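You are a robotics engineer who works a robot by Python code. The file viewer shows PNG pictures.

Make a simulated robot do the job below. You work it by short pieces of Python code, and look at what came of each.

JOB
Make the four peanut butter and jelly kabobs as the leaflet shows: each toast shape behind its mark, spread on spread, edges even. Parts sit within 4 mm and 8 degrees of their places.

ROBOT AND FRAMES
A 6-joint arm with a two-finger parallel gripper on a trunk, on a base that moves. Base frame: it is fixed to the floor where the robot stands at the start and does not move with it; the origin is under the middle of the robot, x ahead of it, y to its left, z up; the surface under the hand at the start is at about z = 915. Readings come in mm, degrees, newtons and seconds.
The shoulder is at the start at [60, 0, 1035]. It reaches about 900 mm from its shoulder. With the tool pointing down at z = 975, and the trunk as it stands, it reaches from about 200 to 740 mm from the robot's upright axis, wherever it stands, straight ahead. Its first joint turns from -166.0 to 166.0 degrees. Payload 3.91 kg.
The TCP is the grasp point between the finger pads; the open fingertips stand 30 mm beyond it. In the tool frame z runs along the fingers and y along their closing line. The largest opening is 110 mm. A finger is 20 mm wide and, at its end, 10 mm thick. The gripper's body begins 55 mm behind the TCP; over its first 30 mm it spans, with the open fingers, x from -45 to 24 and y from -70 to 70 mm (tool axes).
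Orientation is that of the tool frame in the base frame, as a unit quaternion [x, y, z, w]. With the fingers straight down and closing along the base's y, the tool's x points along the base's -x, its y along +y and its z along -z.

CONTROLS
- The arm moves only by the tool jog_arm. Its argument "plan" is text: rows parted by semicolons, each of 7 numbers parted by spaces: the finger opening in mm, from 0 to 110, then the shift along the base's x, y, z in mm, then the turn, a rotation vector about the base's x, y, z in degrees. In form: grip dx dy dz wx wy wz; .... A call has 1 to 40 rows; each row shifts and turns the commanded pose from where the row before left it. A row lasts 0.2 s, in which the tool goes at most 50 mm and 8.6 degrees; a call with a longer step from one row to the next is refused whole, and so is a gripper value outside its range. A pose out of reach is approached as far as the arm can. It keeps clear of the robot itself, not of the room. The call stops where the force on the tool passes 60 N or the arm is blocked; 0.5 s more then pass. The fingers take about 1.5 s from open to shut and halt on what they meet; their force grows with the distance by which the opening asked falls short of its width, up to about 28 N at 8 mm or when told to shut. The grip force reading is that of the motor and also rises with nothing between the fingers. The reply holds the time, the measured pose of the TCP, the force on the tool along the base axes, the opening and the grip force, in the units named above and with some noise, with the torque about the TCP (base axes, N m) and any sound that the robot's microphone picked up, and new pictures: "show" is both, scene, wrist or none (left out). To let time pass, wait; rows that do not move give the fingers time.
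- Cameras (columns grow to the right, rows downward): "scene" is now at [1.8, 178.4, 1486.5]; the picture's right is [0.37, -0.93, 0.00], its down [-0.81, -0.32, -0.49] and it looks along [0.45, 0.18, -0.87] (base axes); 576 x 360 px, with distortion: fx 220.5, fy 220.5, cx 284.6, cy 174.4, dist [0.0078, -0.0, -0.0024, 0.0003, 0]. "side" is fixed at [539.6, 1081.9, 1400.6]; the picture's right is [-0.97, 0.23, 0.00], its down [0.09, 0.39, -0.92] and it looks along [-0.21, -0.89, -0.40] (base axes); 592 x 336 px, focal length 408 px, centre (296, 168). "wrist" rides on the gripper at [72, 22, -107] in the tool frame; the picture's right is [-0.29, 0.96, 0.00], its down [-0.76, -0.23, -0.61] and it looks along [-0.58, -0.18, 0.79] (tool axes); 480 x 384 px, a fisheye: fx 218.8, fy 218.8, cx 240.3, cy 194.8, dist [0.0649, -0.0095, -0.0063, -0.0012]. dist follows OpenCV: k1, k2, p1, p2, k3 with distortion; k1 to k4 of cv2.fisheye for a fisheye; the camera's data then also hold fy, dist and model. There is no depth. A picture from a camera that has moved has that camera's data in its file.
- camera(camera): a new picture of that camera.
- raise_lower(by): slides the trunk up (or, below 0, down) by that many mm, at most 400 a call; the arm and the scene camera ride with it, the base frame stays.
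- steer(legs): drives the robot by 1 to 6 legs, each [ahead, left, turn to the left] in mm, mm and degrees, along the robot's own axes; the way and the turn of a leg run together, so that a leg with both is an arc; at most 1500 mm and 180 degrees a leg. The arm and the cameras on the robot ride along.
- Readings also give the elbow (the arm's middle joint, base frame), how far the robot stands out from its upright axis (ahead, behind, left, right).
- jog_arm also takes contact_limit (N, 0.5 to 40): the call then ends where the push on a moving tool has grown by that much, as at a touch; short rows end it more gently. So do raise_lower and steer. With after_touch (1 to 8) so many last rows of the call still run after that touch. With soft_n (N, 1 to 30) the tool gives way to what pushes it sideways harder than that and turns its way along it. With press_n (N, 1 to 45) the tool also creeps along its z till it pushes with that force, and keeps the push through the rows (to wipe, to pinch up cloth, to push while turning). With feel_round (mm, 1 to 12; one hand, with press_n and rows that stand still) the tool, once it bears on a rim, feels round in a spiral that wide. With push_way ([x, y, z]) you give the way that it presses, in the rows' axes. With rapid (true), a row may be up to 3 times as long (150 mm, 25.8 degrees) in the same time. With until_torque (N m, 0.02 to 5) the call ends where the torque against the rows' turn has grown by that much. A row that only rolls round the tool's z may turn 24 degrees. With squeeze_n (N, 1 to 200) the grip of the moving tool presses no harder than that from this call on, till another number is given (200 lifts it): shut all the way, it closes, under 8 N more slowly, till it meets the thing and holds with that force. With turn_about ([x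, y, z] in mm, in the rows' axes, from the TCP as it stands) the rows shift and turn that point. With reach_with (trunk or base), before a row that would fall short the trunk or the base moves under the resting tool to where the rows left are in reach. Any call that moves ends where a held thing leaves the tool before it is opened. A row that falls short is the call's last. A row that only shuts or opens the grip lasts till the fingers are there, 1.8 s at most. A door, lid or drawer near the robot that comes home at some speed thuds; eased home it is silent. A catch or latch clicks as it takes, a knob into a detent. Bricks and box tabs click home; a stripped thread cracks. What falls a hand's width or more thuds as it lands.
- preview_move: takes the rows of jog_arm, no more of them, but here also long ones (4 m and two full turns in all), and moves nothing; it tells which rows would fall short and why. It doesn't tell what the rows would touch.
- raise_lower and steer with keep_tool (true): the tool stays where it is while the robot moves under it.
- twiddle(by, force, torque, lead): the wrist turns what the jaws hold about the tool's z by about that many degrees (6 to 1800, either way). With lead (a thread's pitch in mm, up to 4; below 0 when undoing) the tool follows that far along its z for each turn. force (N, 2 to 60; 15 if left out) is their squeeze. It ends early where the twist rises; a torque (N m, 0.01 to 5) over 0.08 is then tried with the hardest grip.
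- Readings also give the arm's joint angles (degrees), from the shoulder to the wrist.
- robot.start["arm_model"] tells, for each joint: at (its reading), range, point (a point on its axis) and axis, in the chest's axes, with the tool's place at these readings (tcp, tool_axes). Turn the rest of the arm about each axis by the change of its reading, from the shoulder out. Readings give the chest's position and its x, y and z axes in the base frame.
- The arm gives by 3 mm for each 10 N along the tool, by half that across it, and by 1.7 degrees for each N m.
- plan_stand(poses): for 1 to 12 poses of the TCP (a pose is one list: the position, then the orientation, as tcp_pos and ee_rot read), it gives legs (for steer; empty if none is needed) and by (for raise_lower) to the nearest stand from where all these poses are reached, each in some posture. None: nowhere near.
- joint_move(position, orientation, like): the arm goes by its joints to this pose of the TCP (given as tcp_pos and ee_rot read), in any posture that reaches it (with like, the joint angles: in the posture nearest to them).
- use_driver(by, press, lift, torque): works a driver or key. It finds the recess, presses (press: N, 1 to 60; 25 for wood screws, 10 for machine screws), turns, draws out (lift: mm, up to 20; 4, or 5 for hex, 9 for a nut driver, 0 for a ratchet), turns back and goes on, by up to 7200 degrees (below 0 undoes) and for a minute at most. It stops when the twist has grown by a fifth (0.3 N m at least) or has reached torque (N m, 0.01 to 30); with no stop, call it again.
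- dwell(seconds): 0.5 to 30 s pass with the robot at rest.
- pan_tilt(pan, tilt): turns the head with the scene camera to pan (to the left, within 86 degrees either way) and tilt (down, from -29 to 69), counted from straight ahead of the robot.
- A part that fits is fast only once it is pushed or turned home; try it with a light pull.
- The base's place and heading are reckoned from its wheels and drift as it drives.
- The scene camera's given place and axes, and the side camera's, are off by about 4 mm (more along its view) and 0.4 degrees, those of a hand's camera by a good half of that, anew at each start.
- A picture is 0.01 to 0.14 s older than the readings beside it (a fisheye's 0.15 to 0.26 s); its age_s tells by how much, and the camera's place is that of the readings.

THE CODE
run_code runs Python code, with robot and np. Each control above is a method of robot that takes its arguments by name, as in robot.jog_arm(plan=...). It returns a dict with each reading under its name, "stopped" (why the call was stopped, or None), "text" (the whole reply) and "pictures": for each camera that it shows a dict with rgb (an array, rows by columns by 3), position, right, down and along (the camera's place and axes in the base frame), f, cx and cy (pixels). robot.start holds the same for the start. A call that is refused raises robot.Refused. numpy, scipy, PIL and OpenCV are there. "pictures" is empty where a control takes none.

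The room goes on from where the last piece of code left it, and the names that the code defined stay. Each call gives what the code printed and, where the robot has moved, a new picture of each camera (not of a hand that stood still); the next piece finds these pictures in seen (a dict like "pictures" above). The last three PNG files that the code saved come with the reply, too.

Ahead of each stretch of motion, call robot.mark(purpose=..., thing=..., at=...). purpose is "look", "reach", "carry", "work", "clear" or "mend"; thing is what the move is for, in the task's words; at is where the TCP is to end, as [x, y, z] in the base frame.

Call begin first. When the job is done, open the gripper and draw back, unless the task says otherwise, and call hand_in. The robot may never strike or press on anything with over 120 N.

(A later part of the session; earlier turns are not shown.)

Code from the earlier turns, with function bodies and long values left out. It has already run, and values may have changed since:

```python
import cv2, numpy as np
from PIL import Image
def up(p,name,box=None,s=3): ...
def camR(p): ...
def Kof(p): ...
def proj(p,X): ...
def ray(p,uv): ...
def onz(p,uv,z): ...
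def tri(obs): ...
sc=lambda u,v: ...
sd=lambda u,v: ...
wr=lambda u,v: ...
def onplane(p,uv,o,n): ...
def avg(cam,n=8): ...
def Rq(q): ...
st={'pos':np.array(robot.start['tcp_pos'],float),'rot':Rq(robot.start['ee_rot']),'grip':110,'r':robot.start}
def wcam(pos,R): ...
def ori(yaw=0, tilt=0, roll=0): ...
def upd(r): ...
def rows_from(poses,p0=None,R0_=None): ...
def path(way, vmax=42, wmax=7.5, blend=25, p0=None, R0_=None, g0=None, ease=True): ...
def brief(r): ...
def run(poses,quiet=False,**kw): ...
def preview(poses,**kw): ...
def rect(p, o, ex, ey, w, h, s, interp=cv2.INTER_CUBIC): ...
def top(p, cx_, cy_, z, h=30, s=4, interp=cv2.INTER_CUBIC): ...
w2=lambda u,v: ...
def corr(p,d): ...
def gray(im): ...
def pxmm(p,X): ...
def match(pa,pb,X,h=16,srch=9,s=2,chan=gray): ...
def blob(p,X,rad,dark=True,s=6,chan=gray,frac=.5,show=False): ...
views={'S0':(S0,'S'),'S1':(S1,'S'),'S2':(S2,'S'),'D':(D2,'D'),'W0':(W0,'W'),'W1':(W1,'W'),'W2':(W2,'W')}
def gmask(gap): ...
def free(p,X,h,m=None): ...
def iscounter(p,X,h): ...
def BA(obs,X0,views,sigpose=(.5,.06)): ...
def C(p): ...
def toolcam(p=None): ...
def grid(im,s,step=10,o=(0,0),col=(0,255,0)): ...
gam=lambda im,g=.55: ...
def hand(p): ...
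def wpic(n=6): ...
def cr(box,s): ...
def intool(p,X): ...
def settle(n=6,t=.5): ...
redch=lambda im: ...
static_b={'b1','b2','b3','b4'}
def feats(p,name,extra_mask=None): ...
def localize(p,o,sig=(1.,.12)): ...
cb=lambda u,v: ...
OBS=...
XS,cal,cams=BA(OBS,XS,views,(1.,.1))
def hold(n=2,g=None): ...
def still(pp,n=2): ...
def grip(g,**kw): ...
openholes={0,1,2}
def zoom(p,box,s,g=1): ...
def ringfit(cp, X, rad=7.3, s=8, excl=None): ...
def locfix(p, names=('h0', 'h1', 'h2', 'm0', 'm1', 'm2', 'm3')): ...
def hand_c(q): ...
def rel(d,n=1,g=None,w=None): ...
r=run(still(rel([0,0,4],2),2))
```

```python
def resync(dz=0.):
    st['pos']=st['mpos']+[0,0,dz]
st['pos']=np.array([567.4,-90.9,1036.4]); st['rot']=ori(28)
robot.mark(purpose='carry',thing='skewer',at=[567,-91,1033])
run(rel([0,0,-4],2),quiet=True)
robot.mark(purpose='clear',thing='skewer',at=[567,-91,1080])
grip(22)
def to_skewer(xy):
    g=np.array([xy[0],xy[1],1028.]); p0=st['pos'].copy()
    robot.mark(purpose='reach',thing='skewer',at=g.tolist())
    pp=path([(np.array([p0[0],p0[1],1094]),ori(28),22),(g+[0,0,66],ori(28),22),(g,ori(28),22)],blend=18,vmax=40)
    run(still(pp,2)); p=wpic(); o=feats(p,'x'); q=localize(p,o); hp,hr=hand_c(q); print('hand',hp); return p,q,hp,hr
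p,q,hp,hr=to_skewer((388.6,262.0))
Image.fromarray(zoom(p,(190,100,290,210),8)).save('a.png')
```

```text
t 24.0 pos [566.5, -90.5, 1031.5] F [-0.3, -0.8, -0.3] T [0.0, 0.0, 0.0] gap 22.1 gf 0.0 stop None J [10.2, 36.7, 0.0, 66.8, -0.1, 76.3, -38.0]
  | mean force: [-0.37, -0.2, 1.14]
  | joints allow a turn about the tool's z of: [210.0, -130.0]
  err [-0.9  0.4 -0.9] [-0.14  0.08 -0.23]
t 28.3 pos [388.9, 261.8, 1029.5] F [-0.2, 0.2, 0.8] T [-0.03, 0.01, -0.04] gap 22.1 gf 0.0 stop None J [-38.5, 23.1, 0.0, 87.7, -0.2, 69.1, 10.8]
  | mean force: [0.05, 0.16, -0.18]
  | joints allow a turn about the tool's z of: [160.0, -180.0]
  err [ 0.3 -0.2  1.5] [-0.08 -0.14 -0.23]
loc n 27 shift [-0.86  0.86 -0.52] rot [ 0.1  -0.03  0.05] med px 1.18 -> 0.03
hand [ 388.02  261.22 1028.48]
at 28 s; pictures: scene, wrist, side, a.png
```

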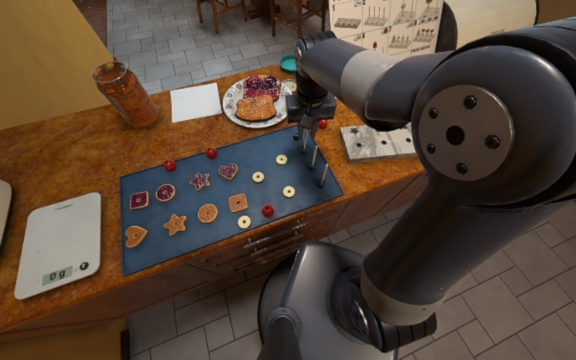

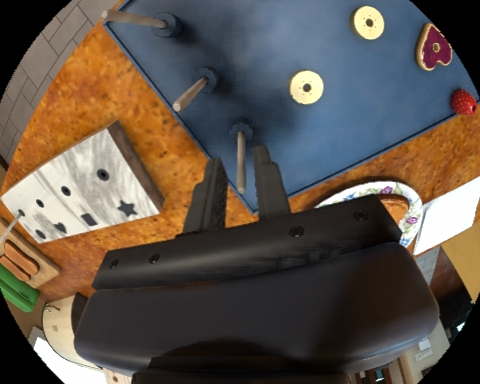

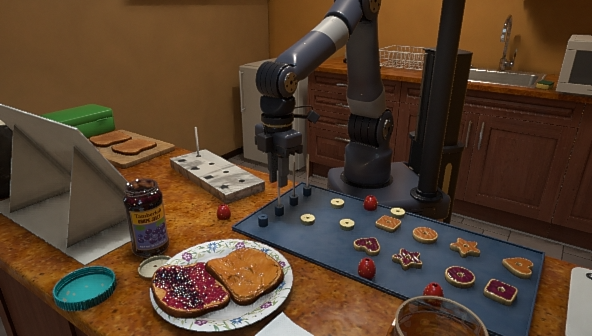

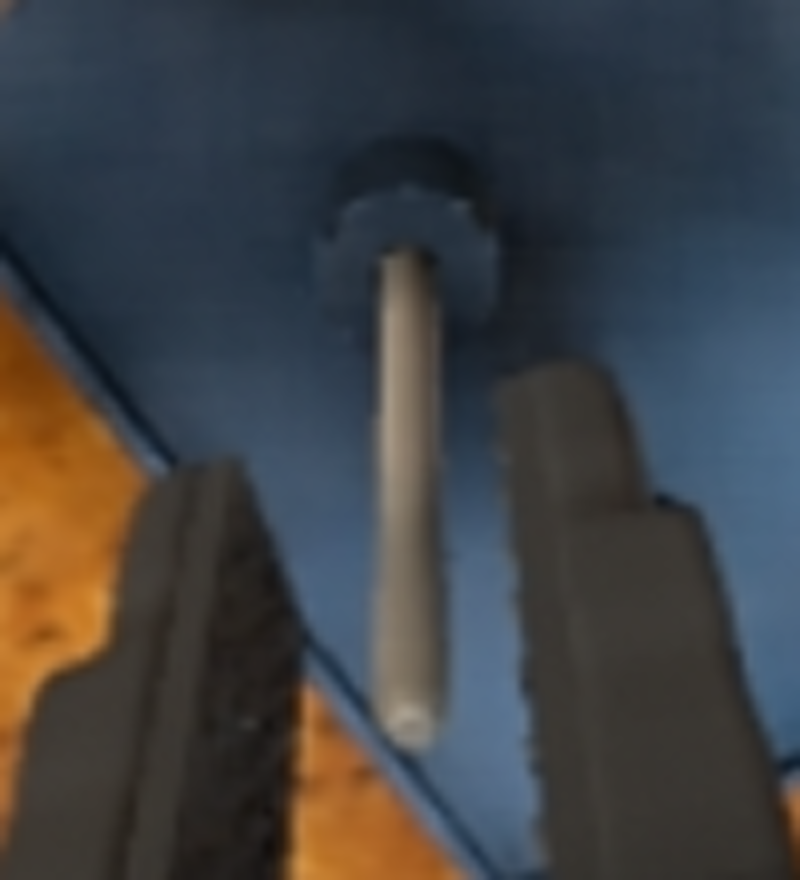

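```python
def sk_end(hp,hr,s,t):
    s=np.array(s);t=np.array(t); b=s+(s-t)/(t[2]-s[2])*(s[2]-920); v=hr.inv().apply(b-hp); print('end in tool',v); return np.array([v[0],-.65,v[2]])
def carry_skewer(i,endT):
    global openholes
    grip(0,quiet=True)
    h=XS['h%d'%i]; tgt=h+[0,0,5.5]-ori(28).apply(endT)+[.3,1.5,-.8]
    robot.mark(purpose='carry',thing='skewer',at=[tgt[0],tgt[1],1033])
    p0=st['pos'].copy()
    pp=path([(p0+[0,0,28],ori(28),0)],vmax=14,ease=False)
    d=(p0-tgt)*[1,1,0]; d/=np.linalg.norm(d)
    pp+=path([(p0+[0,0,62],ori(28),0),(tgt+d*20+[0,0,22],ori(28),0),(tgt,ori(28),0)],p0=pp[-1][0],blend=15)
    run(still(pp,3)); openholes=openholes-{i}
    return check_skewer(i,endT)
def check_skewer(i,endT):
    p=wpic(); o=feats(p,'x'); q=localize(p,o); hp,hr=hand_c(q); en=hp+hr.apply(endT); hc=ringfit(q,XS['h%d'%i])[0]
    im=zoom(p,(220,105,265,160),14)
    for X,c in((en,(0,255,0)),(hc,(255,0,0))):
        u=(proj(q,X)[0]-[220,105]+.5)*14-.5; cv2.circle(im,tuple(u.astype(int)),4,c,-1)
    Image.fromarray(im).save('a.png'); print('end',en,'hole',hc,'err',hc-en); return hc-en
endT=sk_end(hp,hr,XS['s2'],XS['t2'])
er=carry_skewer(2,endT)
```

```text
end in tool [ -1.46   0.08 108.48]
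t 33.0 pos [532.1, -21.7, 1057.7] F [0.7, -0.4, 0.4] T [-0.01, 0.01, -0.01] gap 5.0 gf 28.2 stop None J [2.7, 29.1, 0.0, 73.9, 0.0, 77.0, -30.5]
  | mean force: [0.12, 0.17, -0.06]
  | joints allow a turn about the tool's z of: [200.0, -140.0]
  err [ 1.83  1.06 -0.13] [-0.14  0.08 -0.23]
loc n 14 shift [-0.92 -1.74  0.27] rot [-0.03 -0.08  0.02] med px 1.26 -> 0.17
end [533.03 -24.01 950.  ] hole [531.45 -23.96 944.65] err [-1.58  0.05 -5.35]
at 33 s; pictures: scene, wrist, side, a.png
```

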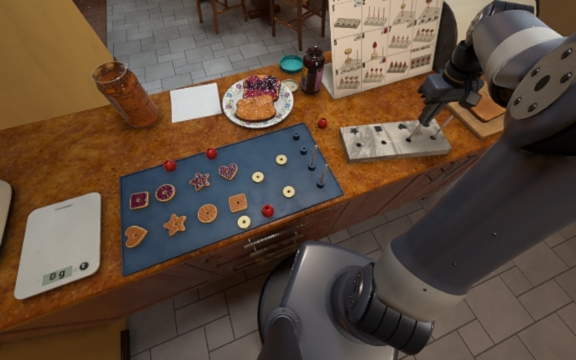

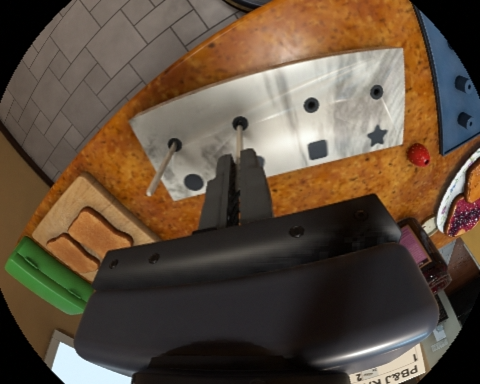

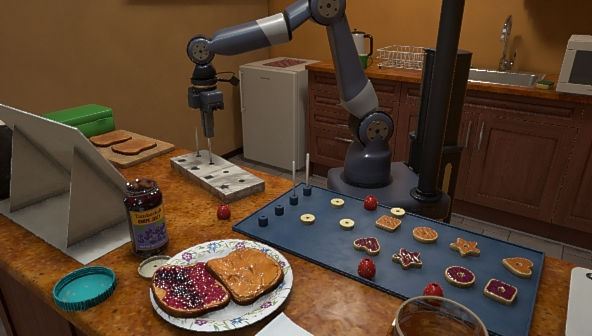

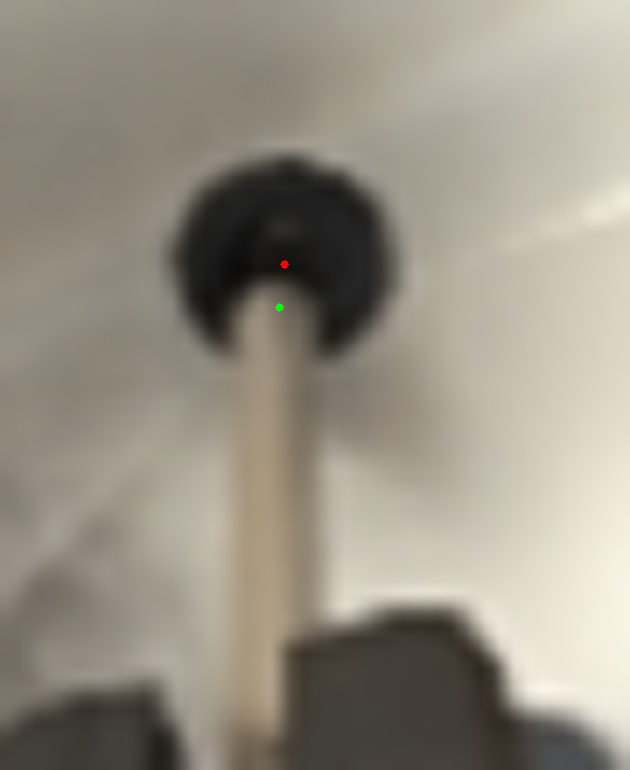

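```python
def insert_skewer(er):
    p0=st['pos'].copy(); z0=st['mpos'][2]; c=np.array([er[0]*.85,er[1]*.7,0])
    pp=[(p0+c+[0,0,-dz],ori(28),0) for dz in(1.5,3,6,10,14,18,22,25,27,29,31,33)]
    r=run(pp,contact_limit=5); went=z0-st['mpos'][2]; print('went',went,'expected',-er[2]+20)
    st['pos'][:2]=(p0+c)[:2]; st['rot']=ori(28)
    return went>-er[2]+17
ok=insert_skewer(er); print(ok)
if ok:
    robot.mark(purpose='clear',thing='skewer',at=(st['pos']+[0,0,50]).tolist()); grip(22)
    p,q,hp,hr=to_skewer((344.3,222.0))
    Image.fromarray(zoom(p,(190,100,290,210),8)).save('a.png')
```

```text
t 35.5 pos [528.8, -22.0, 1033.7] F [0.3, 0.0, 1.2] T [-0.07, -0.11, 0.0] gap 5.0 gf 27.9 stop stopped in row 10: the force on the tool changed by as much as was asked; the commanded pose now lies on the row's line, as far along as the tool got J [2.8, 30.0, 0.0, 76.9, -0.1, 72.9, -30.6]
  | joints allow a turn about the tool's z of: [200.0, -140.0]
  | stopped in row 10: the force on the tool changed by as much as was asked; the commanded pose now lies on the row's line, as far along as the tool got
  err [0. 0. 0.] [0. 0. 0.]
went 24.0 expected 25.348504196442605
True
t 36.1 pos [528.4, -21.8, 1033.4] F [0.6, -0.8, 0.3] T [0.0, 0.03, 0.02] gap 22.0 gf 0.0 stop None J [2.7, 30.0, 0.0, 76.9, -0.1, 72.9, -30.5]
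  | mean force: [0.11, -0.3, 0.18]
  | joints allow a turn about the tool's z of: [200.0, -140.0]
  err [-0.53  0.92 -0.3 ] [-0.14  0.08 -0.23]
t 39.9 pos [346.1, 221.8, 1026.2] F [-0.1, -0.4, 0.8] T [0.02, 0.0, 0.0] gap 22.0 gf 0.3 stop None J [-37.9, 15.0, 0.0, 98.7, -0.2, 66.3, 10.1]
  | mean force: [-0.26, -0.18, -0.21]
  | joints allow a turn about the tool's z of: [160.0, -180.0]
  err [ 1.8 -0.2 -1.8] [-0.11 -0.03 -0.23]
loc n 20 shift [-0.1  -1.29 -0.61] rot [0.08 0.02 0.1 ] med px 1.01 -> 0.04
hand [ 344.72  221.85 1026.25]
at 40 s; pictures: scene, wrist, side, a.png
```

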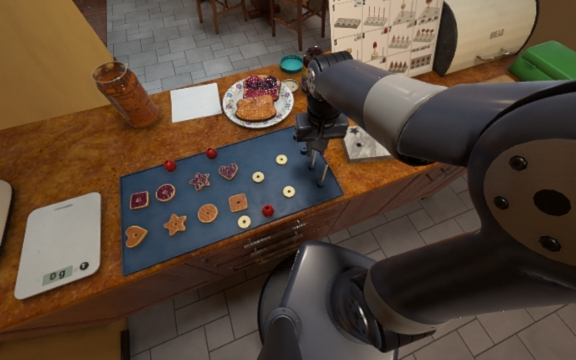

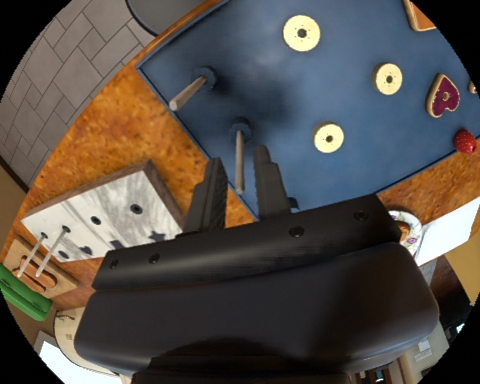

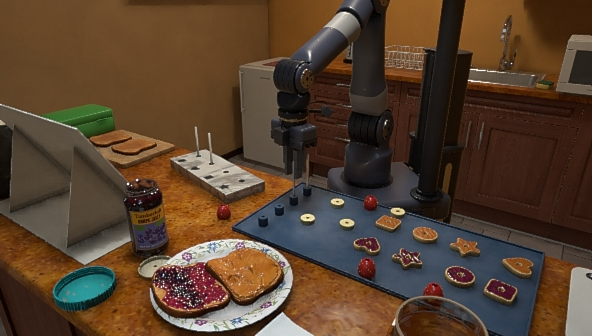

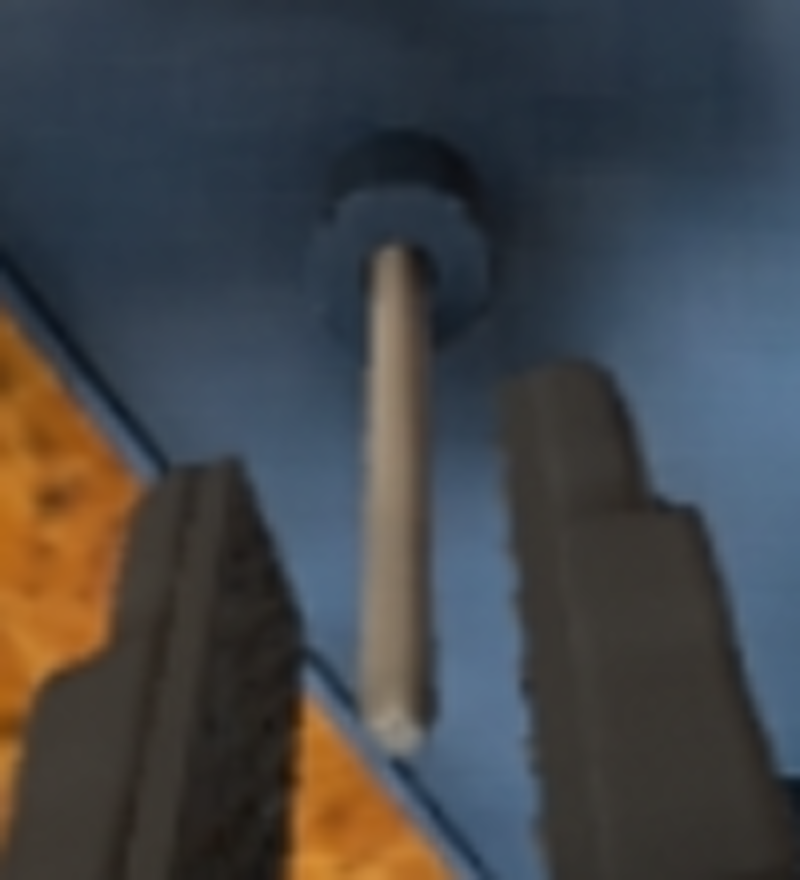

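```python
views['Wd']=(p,'W'); OBS+=feats(p,'Wd')
t4n=onz(q,[(174,106)],1032.5)[0]; s4n=onz(q,[(203,79)],938.8)[0]; print(t4n,s4n,onz(q,[cr((190,100),8)(399,727)],1032.5),onz(q,[cr((190,100),8)(398,265)],938.8))
endT=sk_end(hp,hr,XS['s3'],XS['t3'])
er=carry_skewer(1,endT)
```

```text
[ 300.26  181.66 1032.5 ] [300.67 181.34 938.8 ] [[ 343.88  221.68 1032.5 ]] [[345.02 221.36 938.8 ]]
end in tool [  0.55  -0.76 106.26]
t 43.5 pos [496.2, 47.3, 1053.5] F [0.1, -1.3, 0.0] T [-0.02, -0.02, -0.02] gap 5.2 gf 28.1 stop None J [-6.1, 24.2, 0.0, 81.3, -0.2, 74.3, -21.7]
  | mean force: [0.44, -0.25, -0.13]
  | joints allow a turn about the tool's z of: [190.0, -150.0]
  err [ 0.38  0.9  -2.11] [-0.11 -0.03 -0.23]
loc n 8 shift [-1.96 -0.41  0.98] rot [ 0.01 -0.01  0.03] med px 1.28 -> 0.2
end [495.49  44.68 948.39] hole [495.51  44.04 944.66] err [ 0.03 -0.64 -3.73]
at 44 s; pictures: scene, wrist, side, a.png
```

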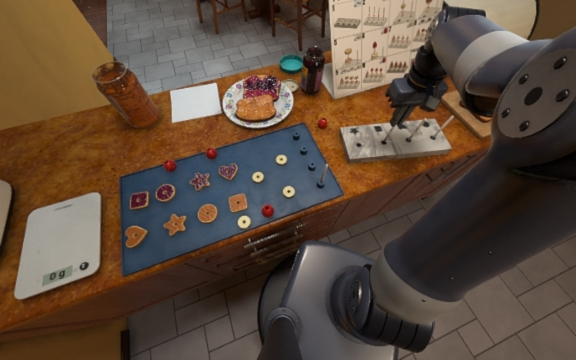

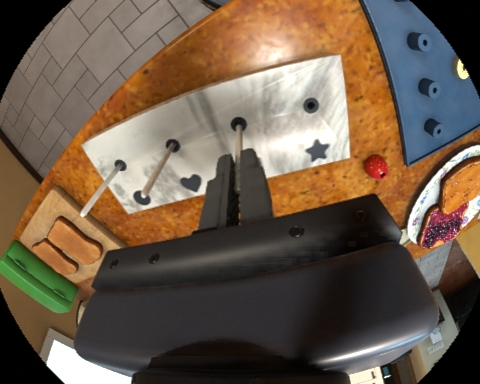

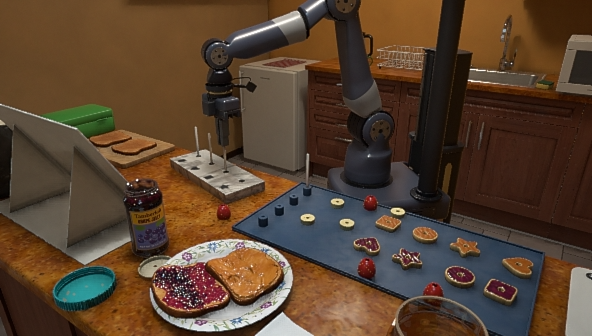

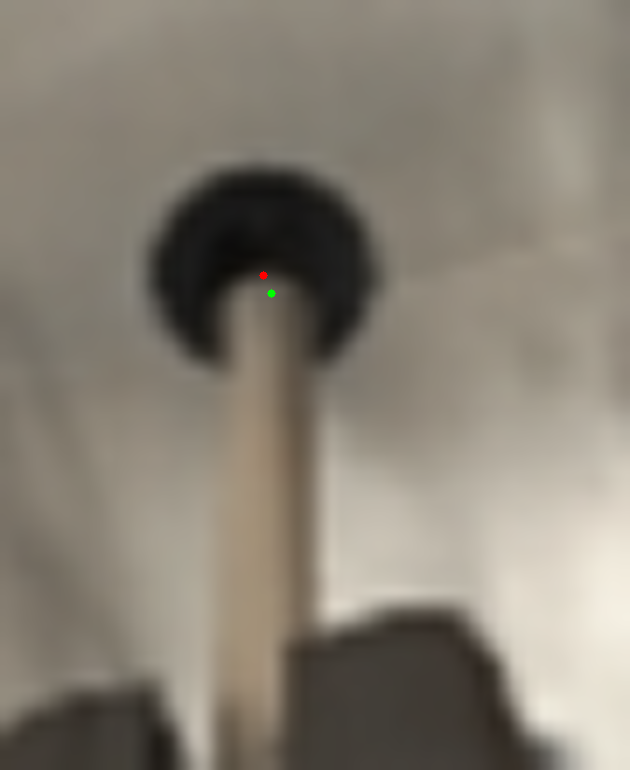

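```python
ok=insert_skewer(er*[1,.5,1]); print(ok)
if ok:
    robot.mark(purpose='clear',thing='skewer',at=(st['pos']+[0,0,50]).tolist()); grip(22)
    p,q,hp,hr=to_skewer((300.2,181.5))
    Image.fromarray(zoom(p,(190,100,290,210),8)).save('a.png')
```

```text
t 46.1 pos [495.8, 46.5, 1030.0] F [0.4, 0.8, 1.5] T [0.03, -0.09, 0.02] gap 5.2 gf 28.2 stop stopped in row 10: the force on the tool changed by as much as was asked; the commanded pose now lies on the row's line, as far along as the tool got J [-6.0, 25.6, 0.0, 83.9, -0.2, 70.3, -21.8]
  | joints allow a turn about the tool's z of: [190.0, -150.0]
  | stopped in row 10: the force on the tool changed by as much as was asked; the commanded pose now lies on the row's line, as far along as the tool got
  err [0. 0. 0.] [0. 0. 0.]
went 23.5 expected 23.73404370204139
True
t 46.7 pos [496.1, 45.4, 1031.1] F [0.6, 0.3, 1.1] T [0.0, 0.0, -0.01] gap 21.9 gf 0.0 stop None J [-6.0, 25.7, 0.0, 83.8, -0.2, 70.4, -21.8]
  | mean force: [0.22, -0.12, 0.73]
  | joints allow a turn about the tool's z of: [190.0, -150.0]
  err [ 0.26 -0.78  1.1 ] [-0.11 -0.03 -0.23]
t 49.5 pos [299.4, 181.1, 1028.9] F [-0.2, -0.1, -0.1] T [0.02, -0.01, -0.01] gap 21.9 gf 0.0 stop None J [-37.0, 5.7, 0.0, 108.7, -0.3, 65.6, 9.3]
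  | mean force: [-0.31, -0.47, -0.36]
  | joints allow a turn about the tool's z of: [160.0, -180.0]
  err [-0.8 -0.4  0.9] [-0.22 -0.06 -0.12]
loc n 12 shift [-0.98 -0.05  0.07] rot [ 0.12 -0.02  0.03] med px 0.82 -> 0.08
hand [ 299.94  180.61 1028.92]
at 50 s; pictures: scene, wrist, side, a.png
```

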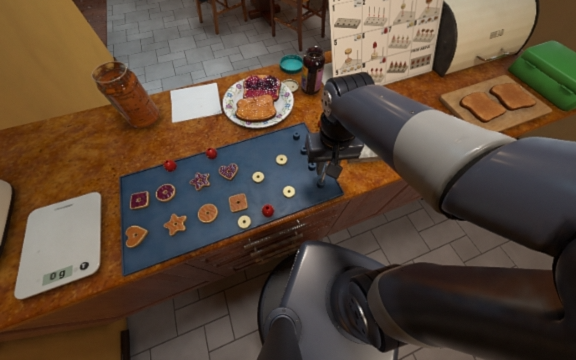

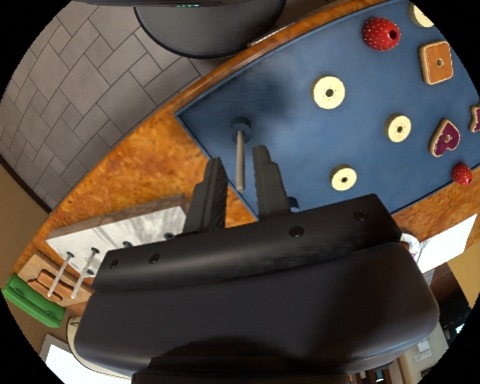

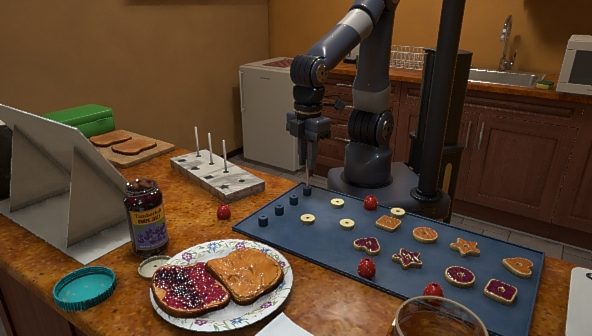

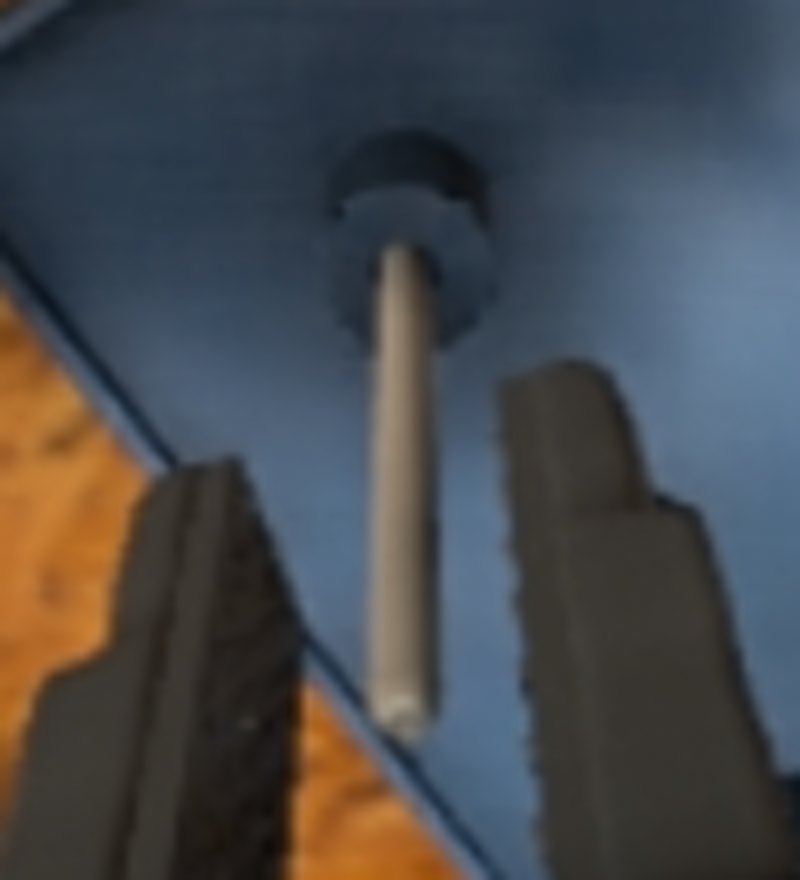

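```python
views['We']=(p,'W'); OBS+=feats(p,'We')
t4n=onz(q,[cr((190,100),8)(402,715)],1032.5)[0]; s4n=onz(q,[cr((190,100),8)(405,265)],938.8)[0]; print(t4n,s4n)
endT=sk_end(hp,hr,s4n,t4n)
er=carry_skewer(0,endT)
```

```text
[ 299.89  180.81 1032.5 ] [301.   180.91 938.8 ]
end in tool [ -1.62   0.09 108.92]
t 52.8 pos [458.0, 112.8, 1059.5] F [-0.5, 0.3, -0.1] T [0.0, -0.01, 0.0] gap 5.4 gf 28.1 stop None J [-15.8, 20.4, 0.0, 85.8, 0.0, 73.8, -12.1]
  | mean force: [-0.1, -0.46, -0.06]
  | joints allow a turn about the tool's z of: [180.0, -160.0]
  err [ 0.3  -0.72  1.23] [ 0.    0.   -0.12]
loc n 10 shift [-0.34 -1.44  1.69] rot [0.02 0.03 0.08] med px 0.78 -> 0.25
end [459.16 112.88 950.19] hole [459.17 112.33 944.66] err [ 0.01 -0.55 -5.53]
at 53 s; pictures: scene, wrist, side, a.png
```

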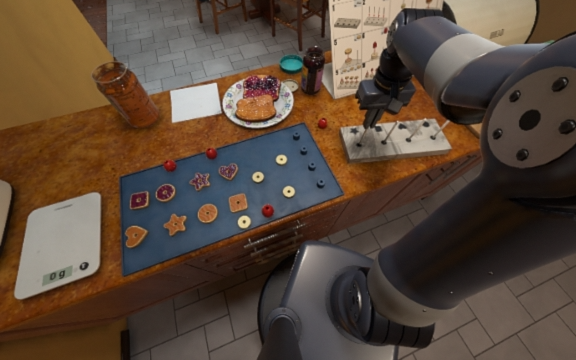

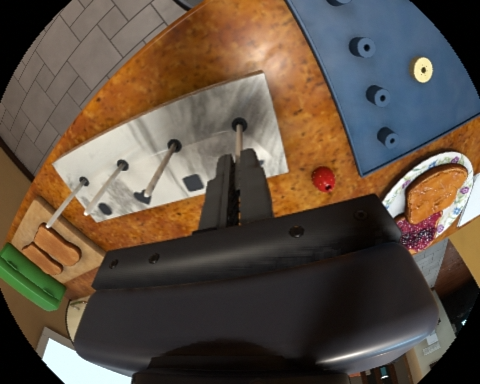

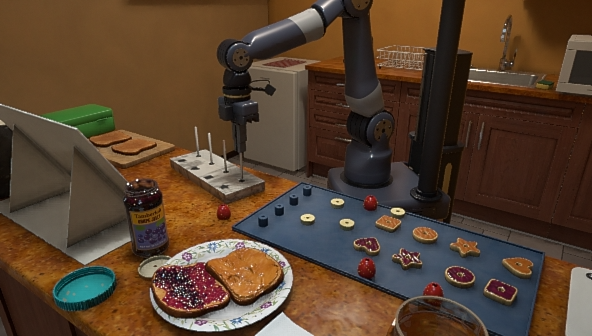

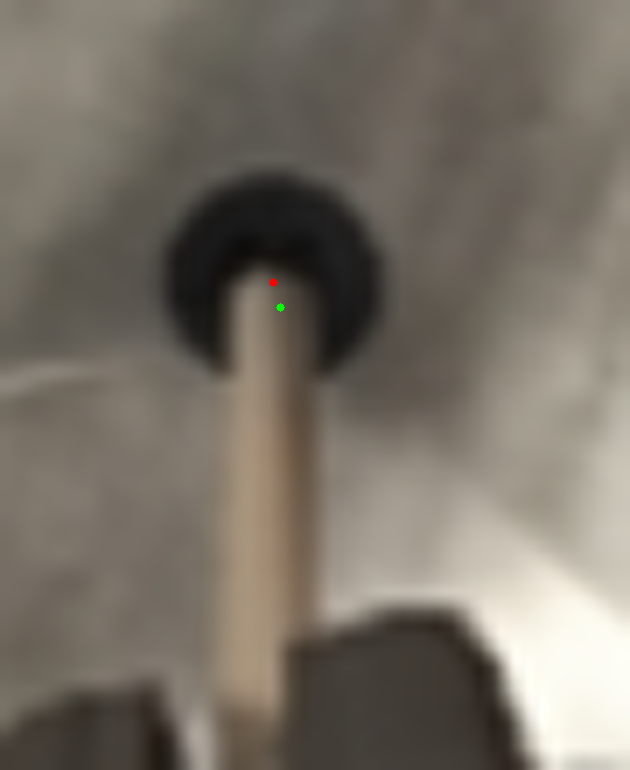

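```python
ok=insert_skewer(np.array([.5,-.2,er[2]])); print(ok)
def look(show=None):
    p=wpic(); o=feats(p,'x'); q=localize(p,o); hp,hr=hand_c(q); print('hand',hp,(hr*st['rot'].inv()).as_rotvec(degrees=True),'cmd',st['pos']); return p,q,hp,hr
if ok:
    robot.mark(purpose='clear',thing='skewer',at=(st['pos']+[0,0,50]).tolist()); grip(22)
    b=XS['b1']; g=np.array([b[0],b[1],960.]); p0=st['pos'].copy()
    robot.mark(purpose='reach',thing='banana slice',at=[b[0],b[1],953])
    d=(g-p0)*[1,1,0]
    pp=path([(np.array([p0[0],p0[1],1090]),ori(28),26),(np.array([*(p0+d*.3)[:2],1090]),ori(28),48),(g+[0,0,50],ori(28),48),(g,ori(28),48)],blend=18,vmax=40)
    run(still(pp,3)); p,q,hp,hr=look()
    Image.fromarray(zoom(p,(160,80,320,220),6)).save('a.png')
```

```text
t 55.5 pos [458.6, 112.5, 1033.0] F [0.8, 0.8, 0.5] T [0.06, -0.05, 0.0] gap 5.4 gf 27.3 stop stopped in row 11: the force on the tool changed by as much as was asked; the commanded pose now lies on the row's line, as far along as the tool got J [-15.7, 22.0, 0.0, 88.5, 0.2, 69.3, -12.2]
  | joints allow a turn about the tool's z of: [180.0, -160.0]
  | stopped in row 11: the force on the tool changed by as much as was asked; the commanded pose now lies on the row's line, as far along as the tool got
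  err [0. 0. 0.] [0. 0. 0.]
went 26.5 expected 25.53228652424889
True
t 56.1 pos [458.0, 113.0, 1032.7] F [0.9, 0.1, 0.3] T [0.01, 0.02, 0.0] gap 22.2 gf 0.0 stop None J [-15.7, 21.9, 0.0, 88.6, 0.1, 69.3, -12.2]
  | mean force: [0.13, 0.09, 0.35]
  | joints allow a turn about the tool's z of: [180.0, -160.0]
  err [-0.13 -0.38 -0.3 ] [ 0.19  0.17 -0.12]
t 59.1 pos [331.5, 311.7, 960.0] F [-0.8, 0.2, -0.5] T [-0.01, 0.02, -0.01] gap 48.0 gf 0.1 stop None J [-48.8, 28.0, 0.0, 94.3, -0.1, 57.5, 20.9]
  | mean force: [0.26, 0.06, -0.49]
  | joints allow a turn about the tool's z of: [150.0, -190.0]
  err [-2.21 -1.7   0.  ] [ 0.11  0.03 -0.12]
loc n 10 shift [0.49 0.31 0.41] rot [ 0.02 -0.03  0.  ] med px 0.51 -> 0.05
hand [332.19 311.16 959.47] [ 0.02 -0.04 -0.2 ] cmd [333.71 313.4  960.  ]
at 59 s; pictures: scene, wrist, side, a.png
```

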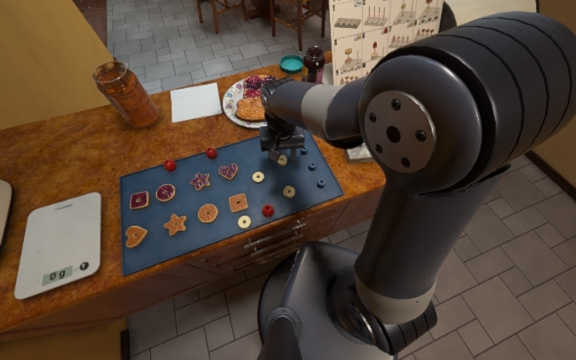

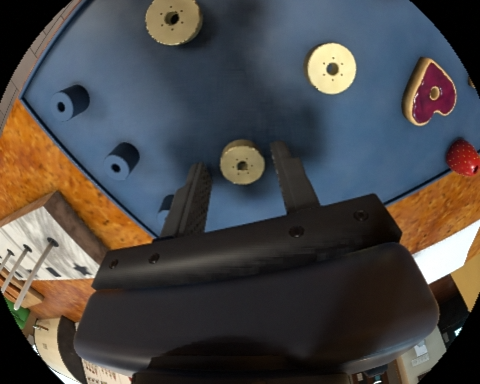

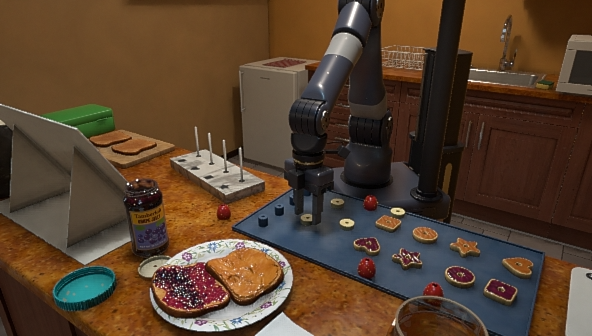

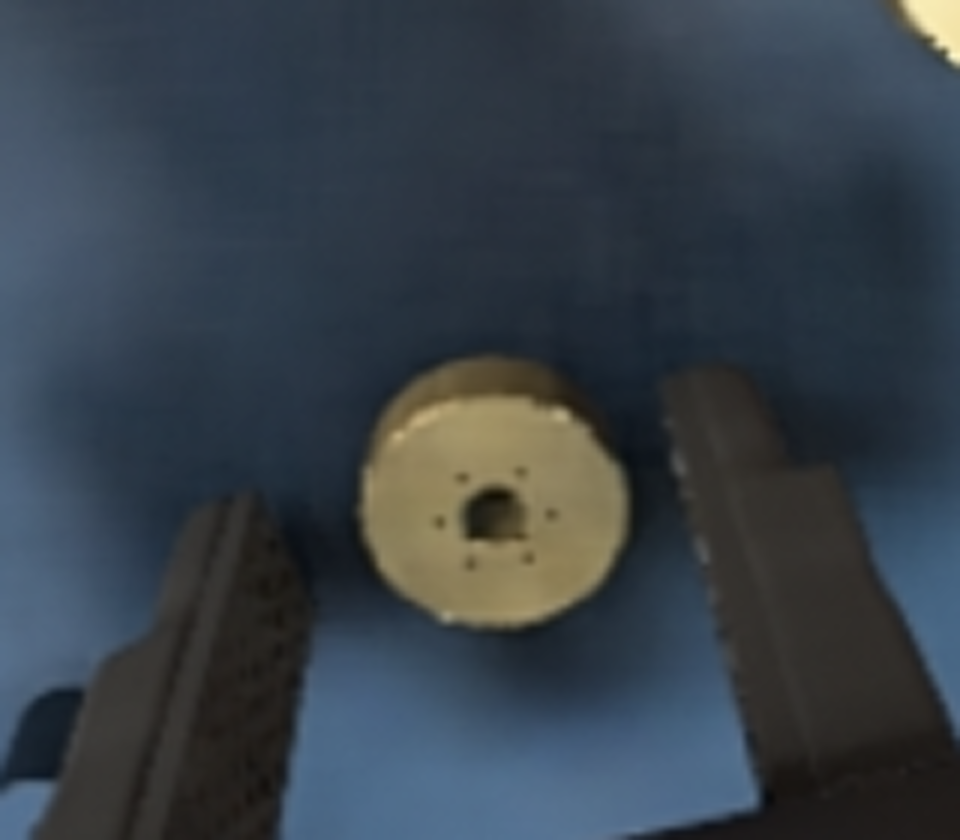

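```python
Wf=p; views['Wf']=(p,'W'); o=[a for a in feats(p,'Wf') if a[0]!='b1']+[('b1','Wf',np.array(cr((160,80),6)(495.5,518)),.3)]
OBS+=o; print([a[0] for a in o])
XS,cal,cams=BA(OBS,XS,views,(1.,.08))
q=cams['Wf']; hp,hr=hand_c(q); print(hp, XS['b1'], hr.inv().apply(XS['b1']-hp))
b=XS['b1']
Image.fromarray(np.hstack([grid(top(q,b[0],b[1],z,25,14),14,5) for z in(b[2],b[2]-12)])).save('a.png')
print({n:XS[n] for n in XS if n[0]!='c'})
```

```text
['c324_554', 'c324_586', 'c356_106', 'c356_586', 'c356_618', 'c388_74', 'c388_106', 'c388_138', 'c420_170', 'b2', 'b1']
W [ 0.93 -0.91 -2.89 -0.08  0.01  0.21] +- [1.11 1.16 1.31 0.09 0.09 0.09]
S [ 4.7  -1.39  3.48 -0.29  0.05  0.  ]
D [ 0.04  1.88 -0.69 -0.13 -0.22 -0.17]
planes [914.47 944.63 932.51] [1.45 1.44 1.5 ]
D 51 med px 0.08 
S0 4 med px 0.26 
S1 77 med px 0.08 
W0 52 med px 0.05 [ 0.93 -0.36 -0.09 -0.03  0.04 -0.  ]
W1 16 med px 0.09 [ 0.09  0.19 -0.06 -0.01  0.    0.02]
W2 68 med px 0.04 [ 0.38 -0.52  0.22 -0.01 -0.01  0.02]
Wa 38 med px 0.04 [-0.58  0.69 -0.37 -0.   -0.02 -0.05]
Wd 20 med px 0.05 [-0.86 -0.54  0.3   0.02  0.    0.06]
We 12 med px 0.06 [ 0.25 -0.75 -0.42  0.03 -0.    0.  ]
Wf 11 med px 0.03 [ 0.2   0.88 -0.03 -0.01 -0.01 -0.02]
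[332.38 311.24 959.66] [333.9  313.64 932.5 ] [-2.44  1.41 27.15]
{'b1': array([333.9 , 313.64, 932.5 ]), 'b2': array([255.11, 353.65, 932.51]), 'b3': array([244.64, 255.82, 932.51]), 'b4': array([123.01, 331.67, 932.51]), 'h0': array([459.35, 112.84, 944.63]), 'h1': array([495.58,  44.86, 944.63]), 'h2': array([531.74, -23.21, 944.62]), 'h3': array([567.38, -91.84, 944.63]), 'm0': array([507.05, 137.89, 944.63]), 'm1': array([543.02,  70.07, 944.63]), 'm2': array([578.93,   0.55, 944.64]), 'm3': array([615.88, -66.86, 944.63]), 's1': array([433.79, 303.15, 938.76]), 's2': array([389.5 , 262.19, 938.72]), 's3': array([344.9 , 221.36, 938.81]), 't1': array([ 432.55,  303.03, 1032.27]), 't2': array([ 389.12,  262.62, 1031.95]), 't3': array([ 344.9 ,  222.81, 1033.75]), 't4': array([ 301.32,  181.93, 1033.72])}
at 59 s; pictures: a.png
```

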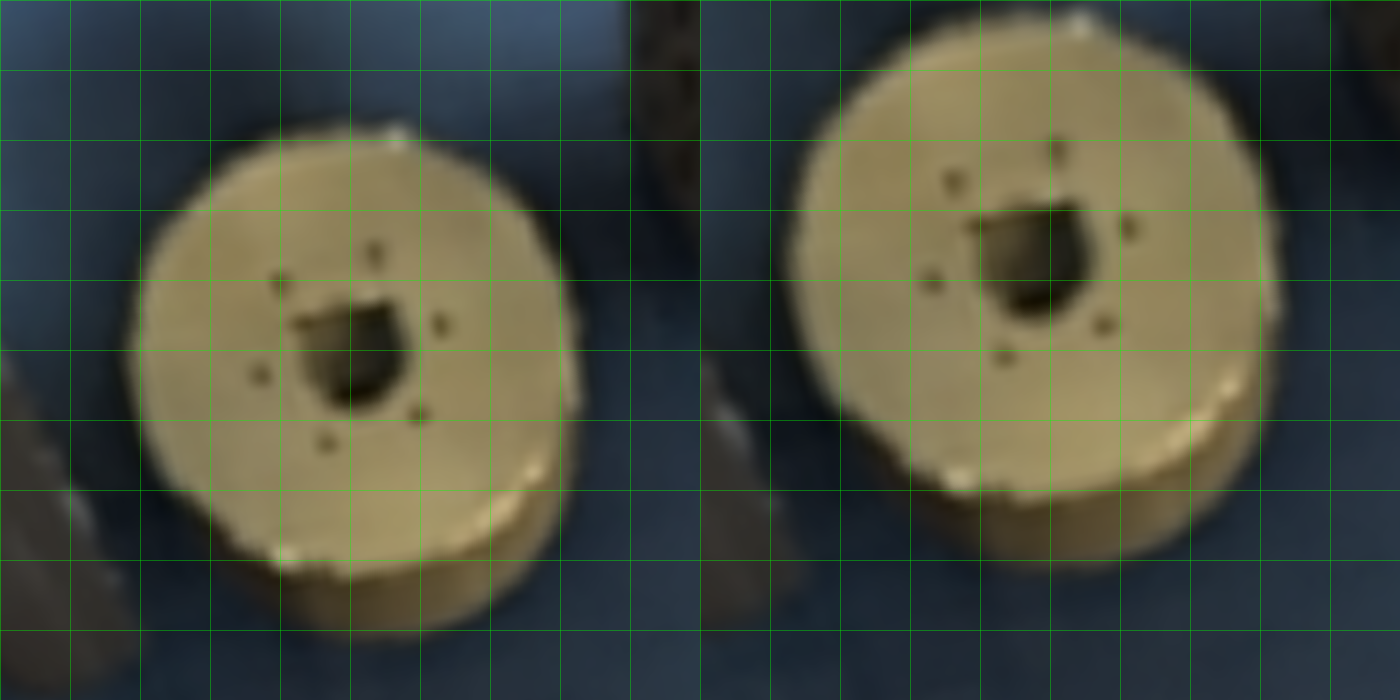

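```python
p0=st['pos'].copy(); c=np.array([1.0,1.6,0])
pp=[(p0+c+[0,0,-dz],ori(28),44) for dz in(3,5,7,8,9,10,11,12,13,14)]
r=run(pp,contact_limit=2.5)
st['pos'][:2]=(p0+c)[:2]; st['rot']=ori(28)
p,q,hp,hr=look()
```

```text
t 61.0 pos [333.7, 314.8, 951.6] F [-1.0, 0.3, 0.8] T [0.04, 0.02, 0.01] gap 43.9 gf 0.1 stop stopped in row 7: the force on the tool changed by as much as was asked; the commanded pose now lies on the row's line, as far along as the tool got J [-49.0, 29.3, 0.0, 94.2, -0.1, 56.5, 21.1]
  | joints allow a turn about the tool's z of: [150.0, -190.0]
  | stopped in row 7: the force on the tool changed by as much as was asked; the commanded pose now lies on the row's line, as far along as the tool got
  err [0. 0. 0.] [0. 0. 0.]
loc n 8 shift [-0.13  0.02  1.62] rot [-0.05  0.06  0.1 ] med px 1.29 -> 0.04
hand [333.57 314.54 951.1 ] [-0.04  0.01 -0.15] cmd [334.71 315.   951.6 ]
at 61 s; pictures: scene, wrist, side
```

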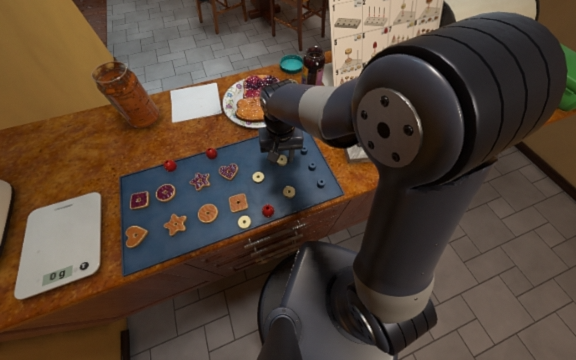

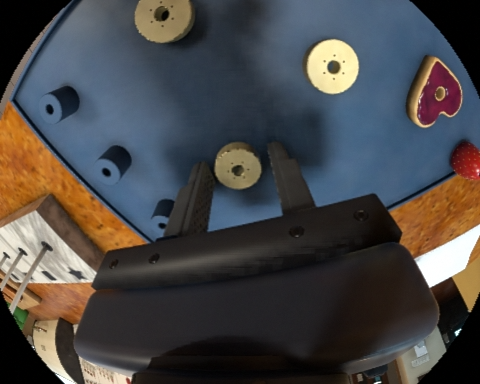

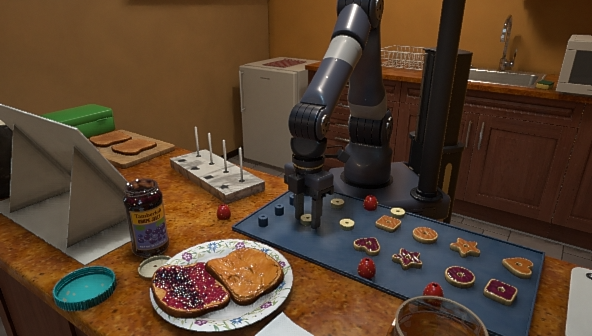

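```python
static_b.discard('b1')
run(rel([0,0,4],1,g=38),quiet=True)
grip(0,squeeze_n=6)
gz=st['mpos'][2]
ROW=(XS['h0']-XS['h3'])/np.linalg.norm(XS['h0']-XS['h3']); print(ROW, np.degrees(np.arctan2(ROW[1],ROW[0])))
h=XS['h3']; dzb=gz-.4-920.8   # TCP above the slice's underside
pre=np.array([h[0],h[1],1045+dzb])+ROW*34
robot.mark(purpose='carry',thing='banana slice',at=[h[0],h[1],948+dzb])
p0=st['pos'].copy()
pp=path([(p0+[0,0,30],ori(28),0),(np.array([405,205,1062+dzb]),ori(28),0),(pre+ROW*40+[0,0,14],ori(28),0),(pre,ori(28),0)],blend=25,vmax=40)
run(still(pp,3)); p,q,hp,hr=look()
Image.fromarray(zoom(p,(150,90,310,230),7)).save('a.png')
```

```text
t 62.9 pos [334.6, 314.0, 955.1] F [-1.3, -0.1, 1.7] T [-0.05, 0.04, 0.0] gap 28.1 gf 3.2 stop None J [-48.8, 29.1, 0.0, 93.7, 0.1, 57.2, 20.9]
  | mean force: [0.14, 0.21, 0.44]
  | joints allow a turn about the tool's z of: [150.0, -190.0]
  err [-0.11 -1.   -0.5 ] [-0.11 -0.03 -0.09]
[-0.47  0.88 -0.  ] 117.8237109247614
t 67.4 pos [550.6, -62.3, 1079.7] F [0.1, 1.1, -0.3] T [-0.02, 0.03, -0.01] gap 26.5 gf 4.3 stop None J [7.2, 31.7, 0.0, 66.2, -0.1, 82.2, -35.1]
  | mean force: [0.17, 0.06, -0.2]
  | joints allow a turn about the tool's z of: [200.0, -130.0]
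  err [-0.91 -0.53  0.8 ] [-0.25  0.06  0.02]
loc n 17 shift [ 0.47 -0.45 -0.45] rot [-0.04 -0.03  0.07] med px 0.64 -> 0.08
hand [ 550.66  -62.88 1079.15] [-0.11  0.21 -0.07] cmd [ 551.51  -61.77 1078.9 ]
at 67 s; pictures: scene, wrist, side, a.png
```

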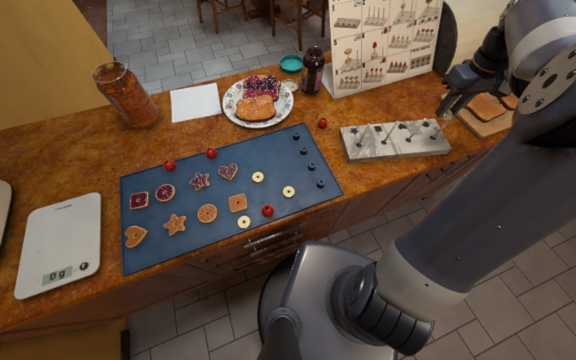

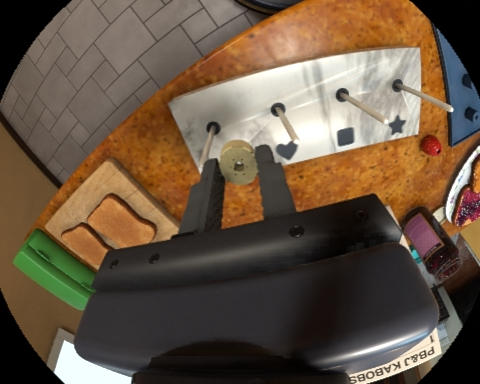

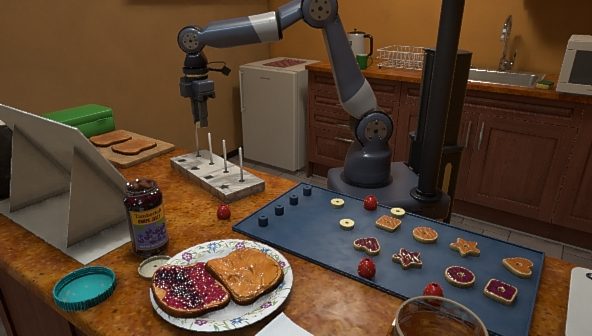

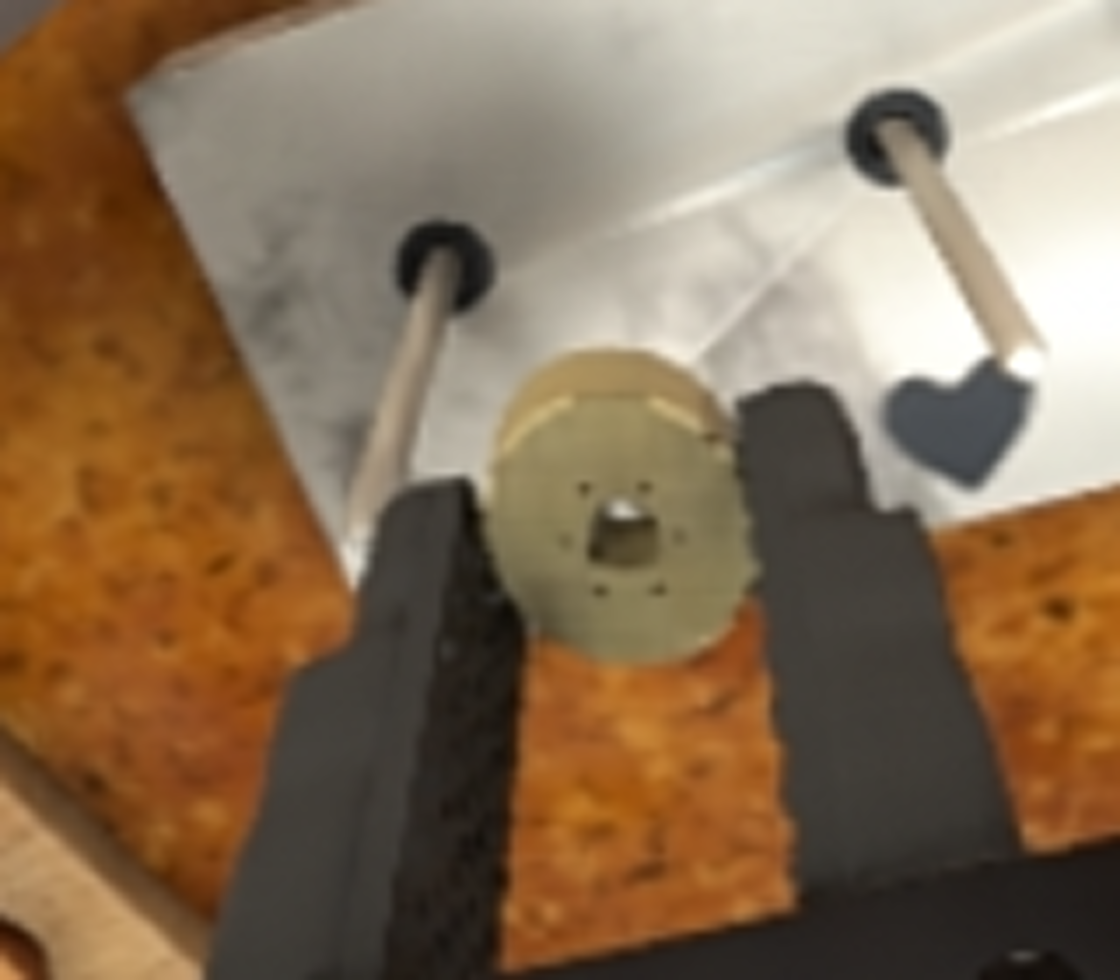

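```python
run(hold(4),squeeze_n=2)
p,q,hp,hr=look()
Image.fromarray(zoom(p,(150,90,310,230),7)).save('a.png')
Sb=avg('scene',4); Db=avg('side',4)
Image.fromarray(np.hstack([zoom(Sb,(345,85,485,165),6),zoom(Db,(170,100,270,180),6)])).save('b.png')
```

```text
t 68.3 pos [550.8, -62.4, 1078.6] F [-0.4, 0.2, 0.0] T [-0.01, 0.01, 0.01] gap 26.8 gf 3.9 stop None J [7.3, 31.7, 0.0, 66.3, -0.2, 82.1, -35.1]
  | mean force: [-0.2, 0.34, 0.01]
  | joints allow a turn about the tool's z of: [200.0, -130.0]
  err [-0.71 -0.63 -0.3 ] [-0.25  0.06  0.02]
loc n 17 shift [ 0.5  -0.41 -0.11] rot [-0.03 -0.02  0.08] med px 0.59 -> 0.07
hand [ 550.5   -62.86 1078.93] [-0.12  0.26 -0.07] cmd [ 551.51  -61.77 1078.9 ]
at 68 s; pictures: scene, wrist, side, a.png, b.png
```

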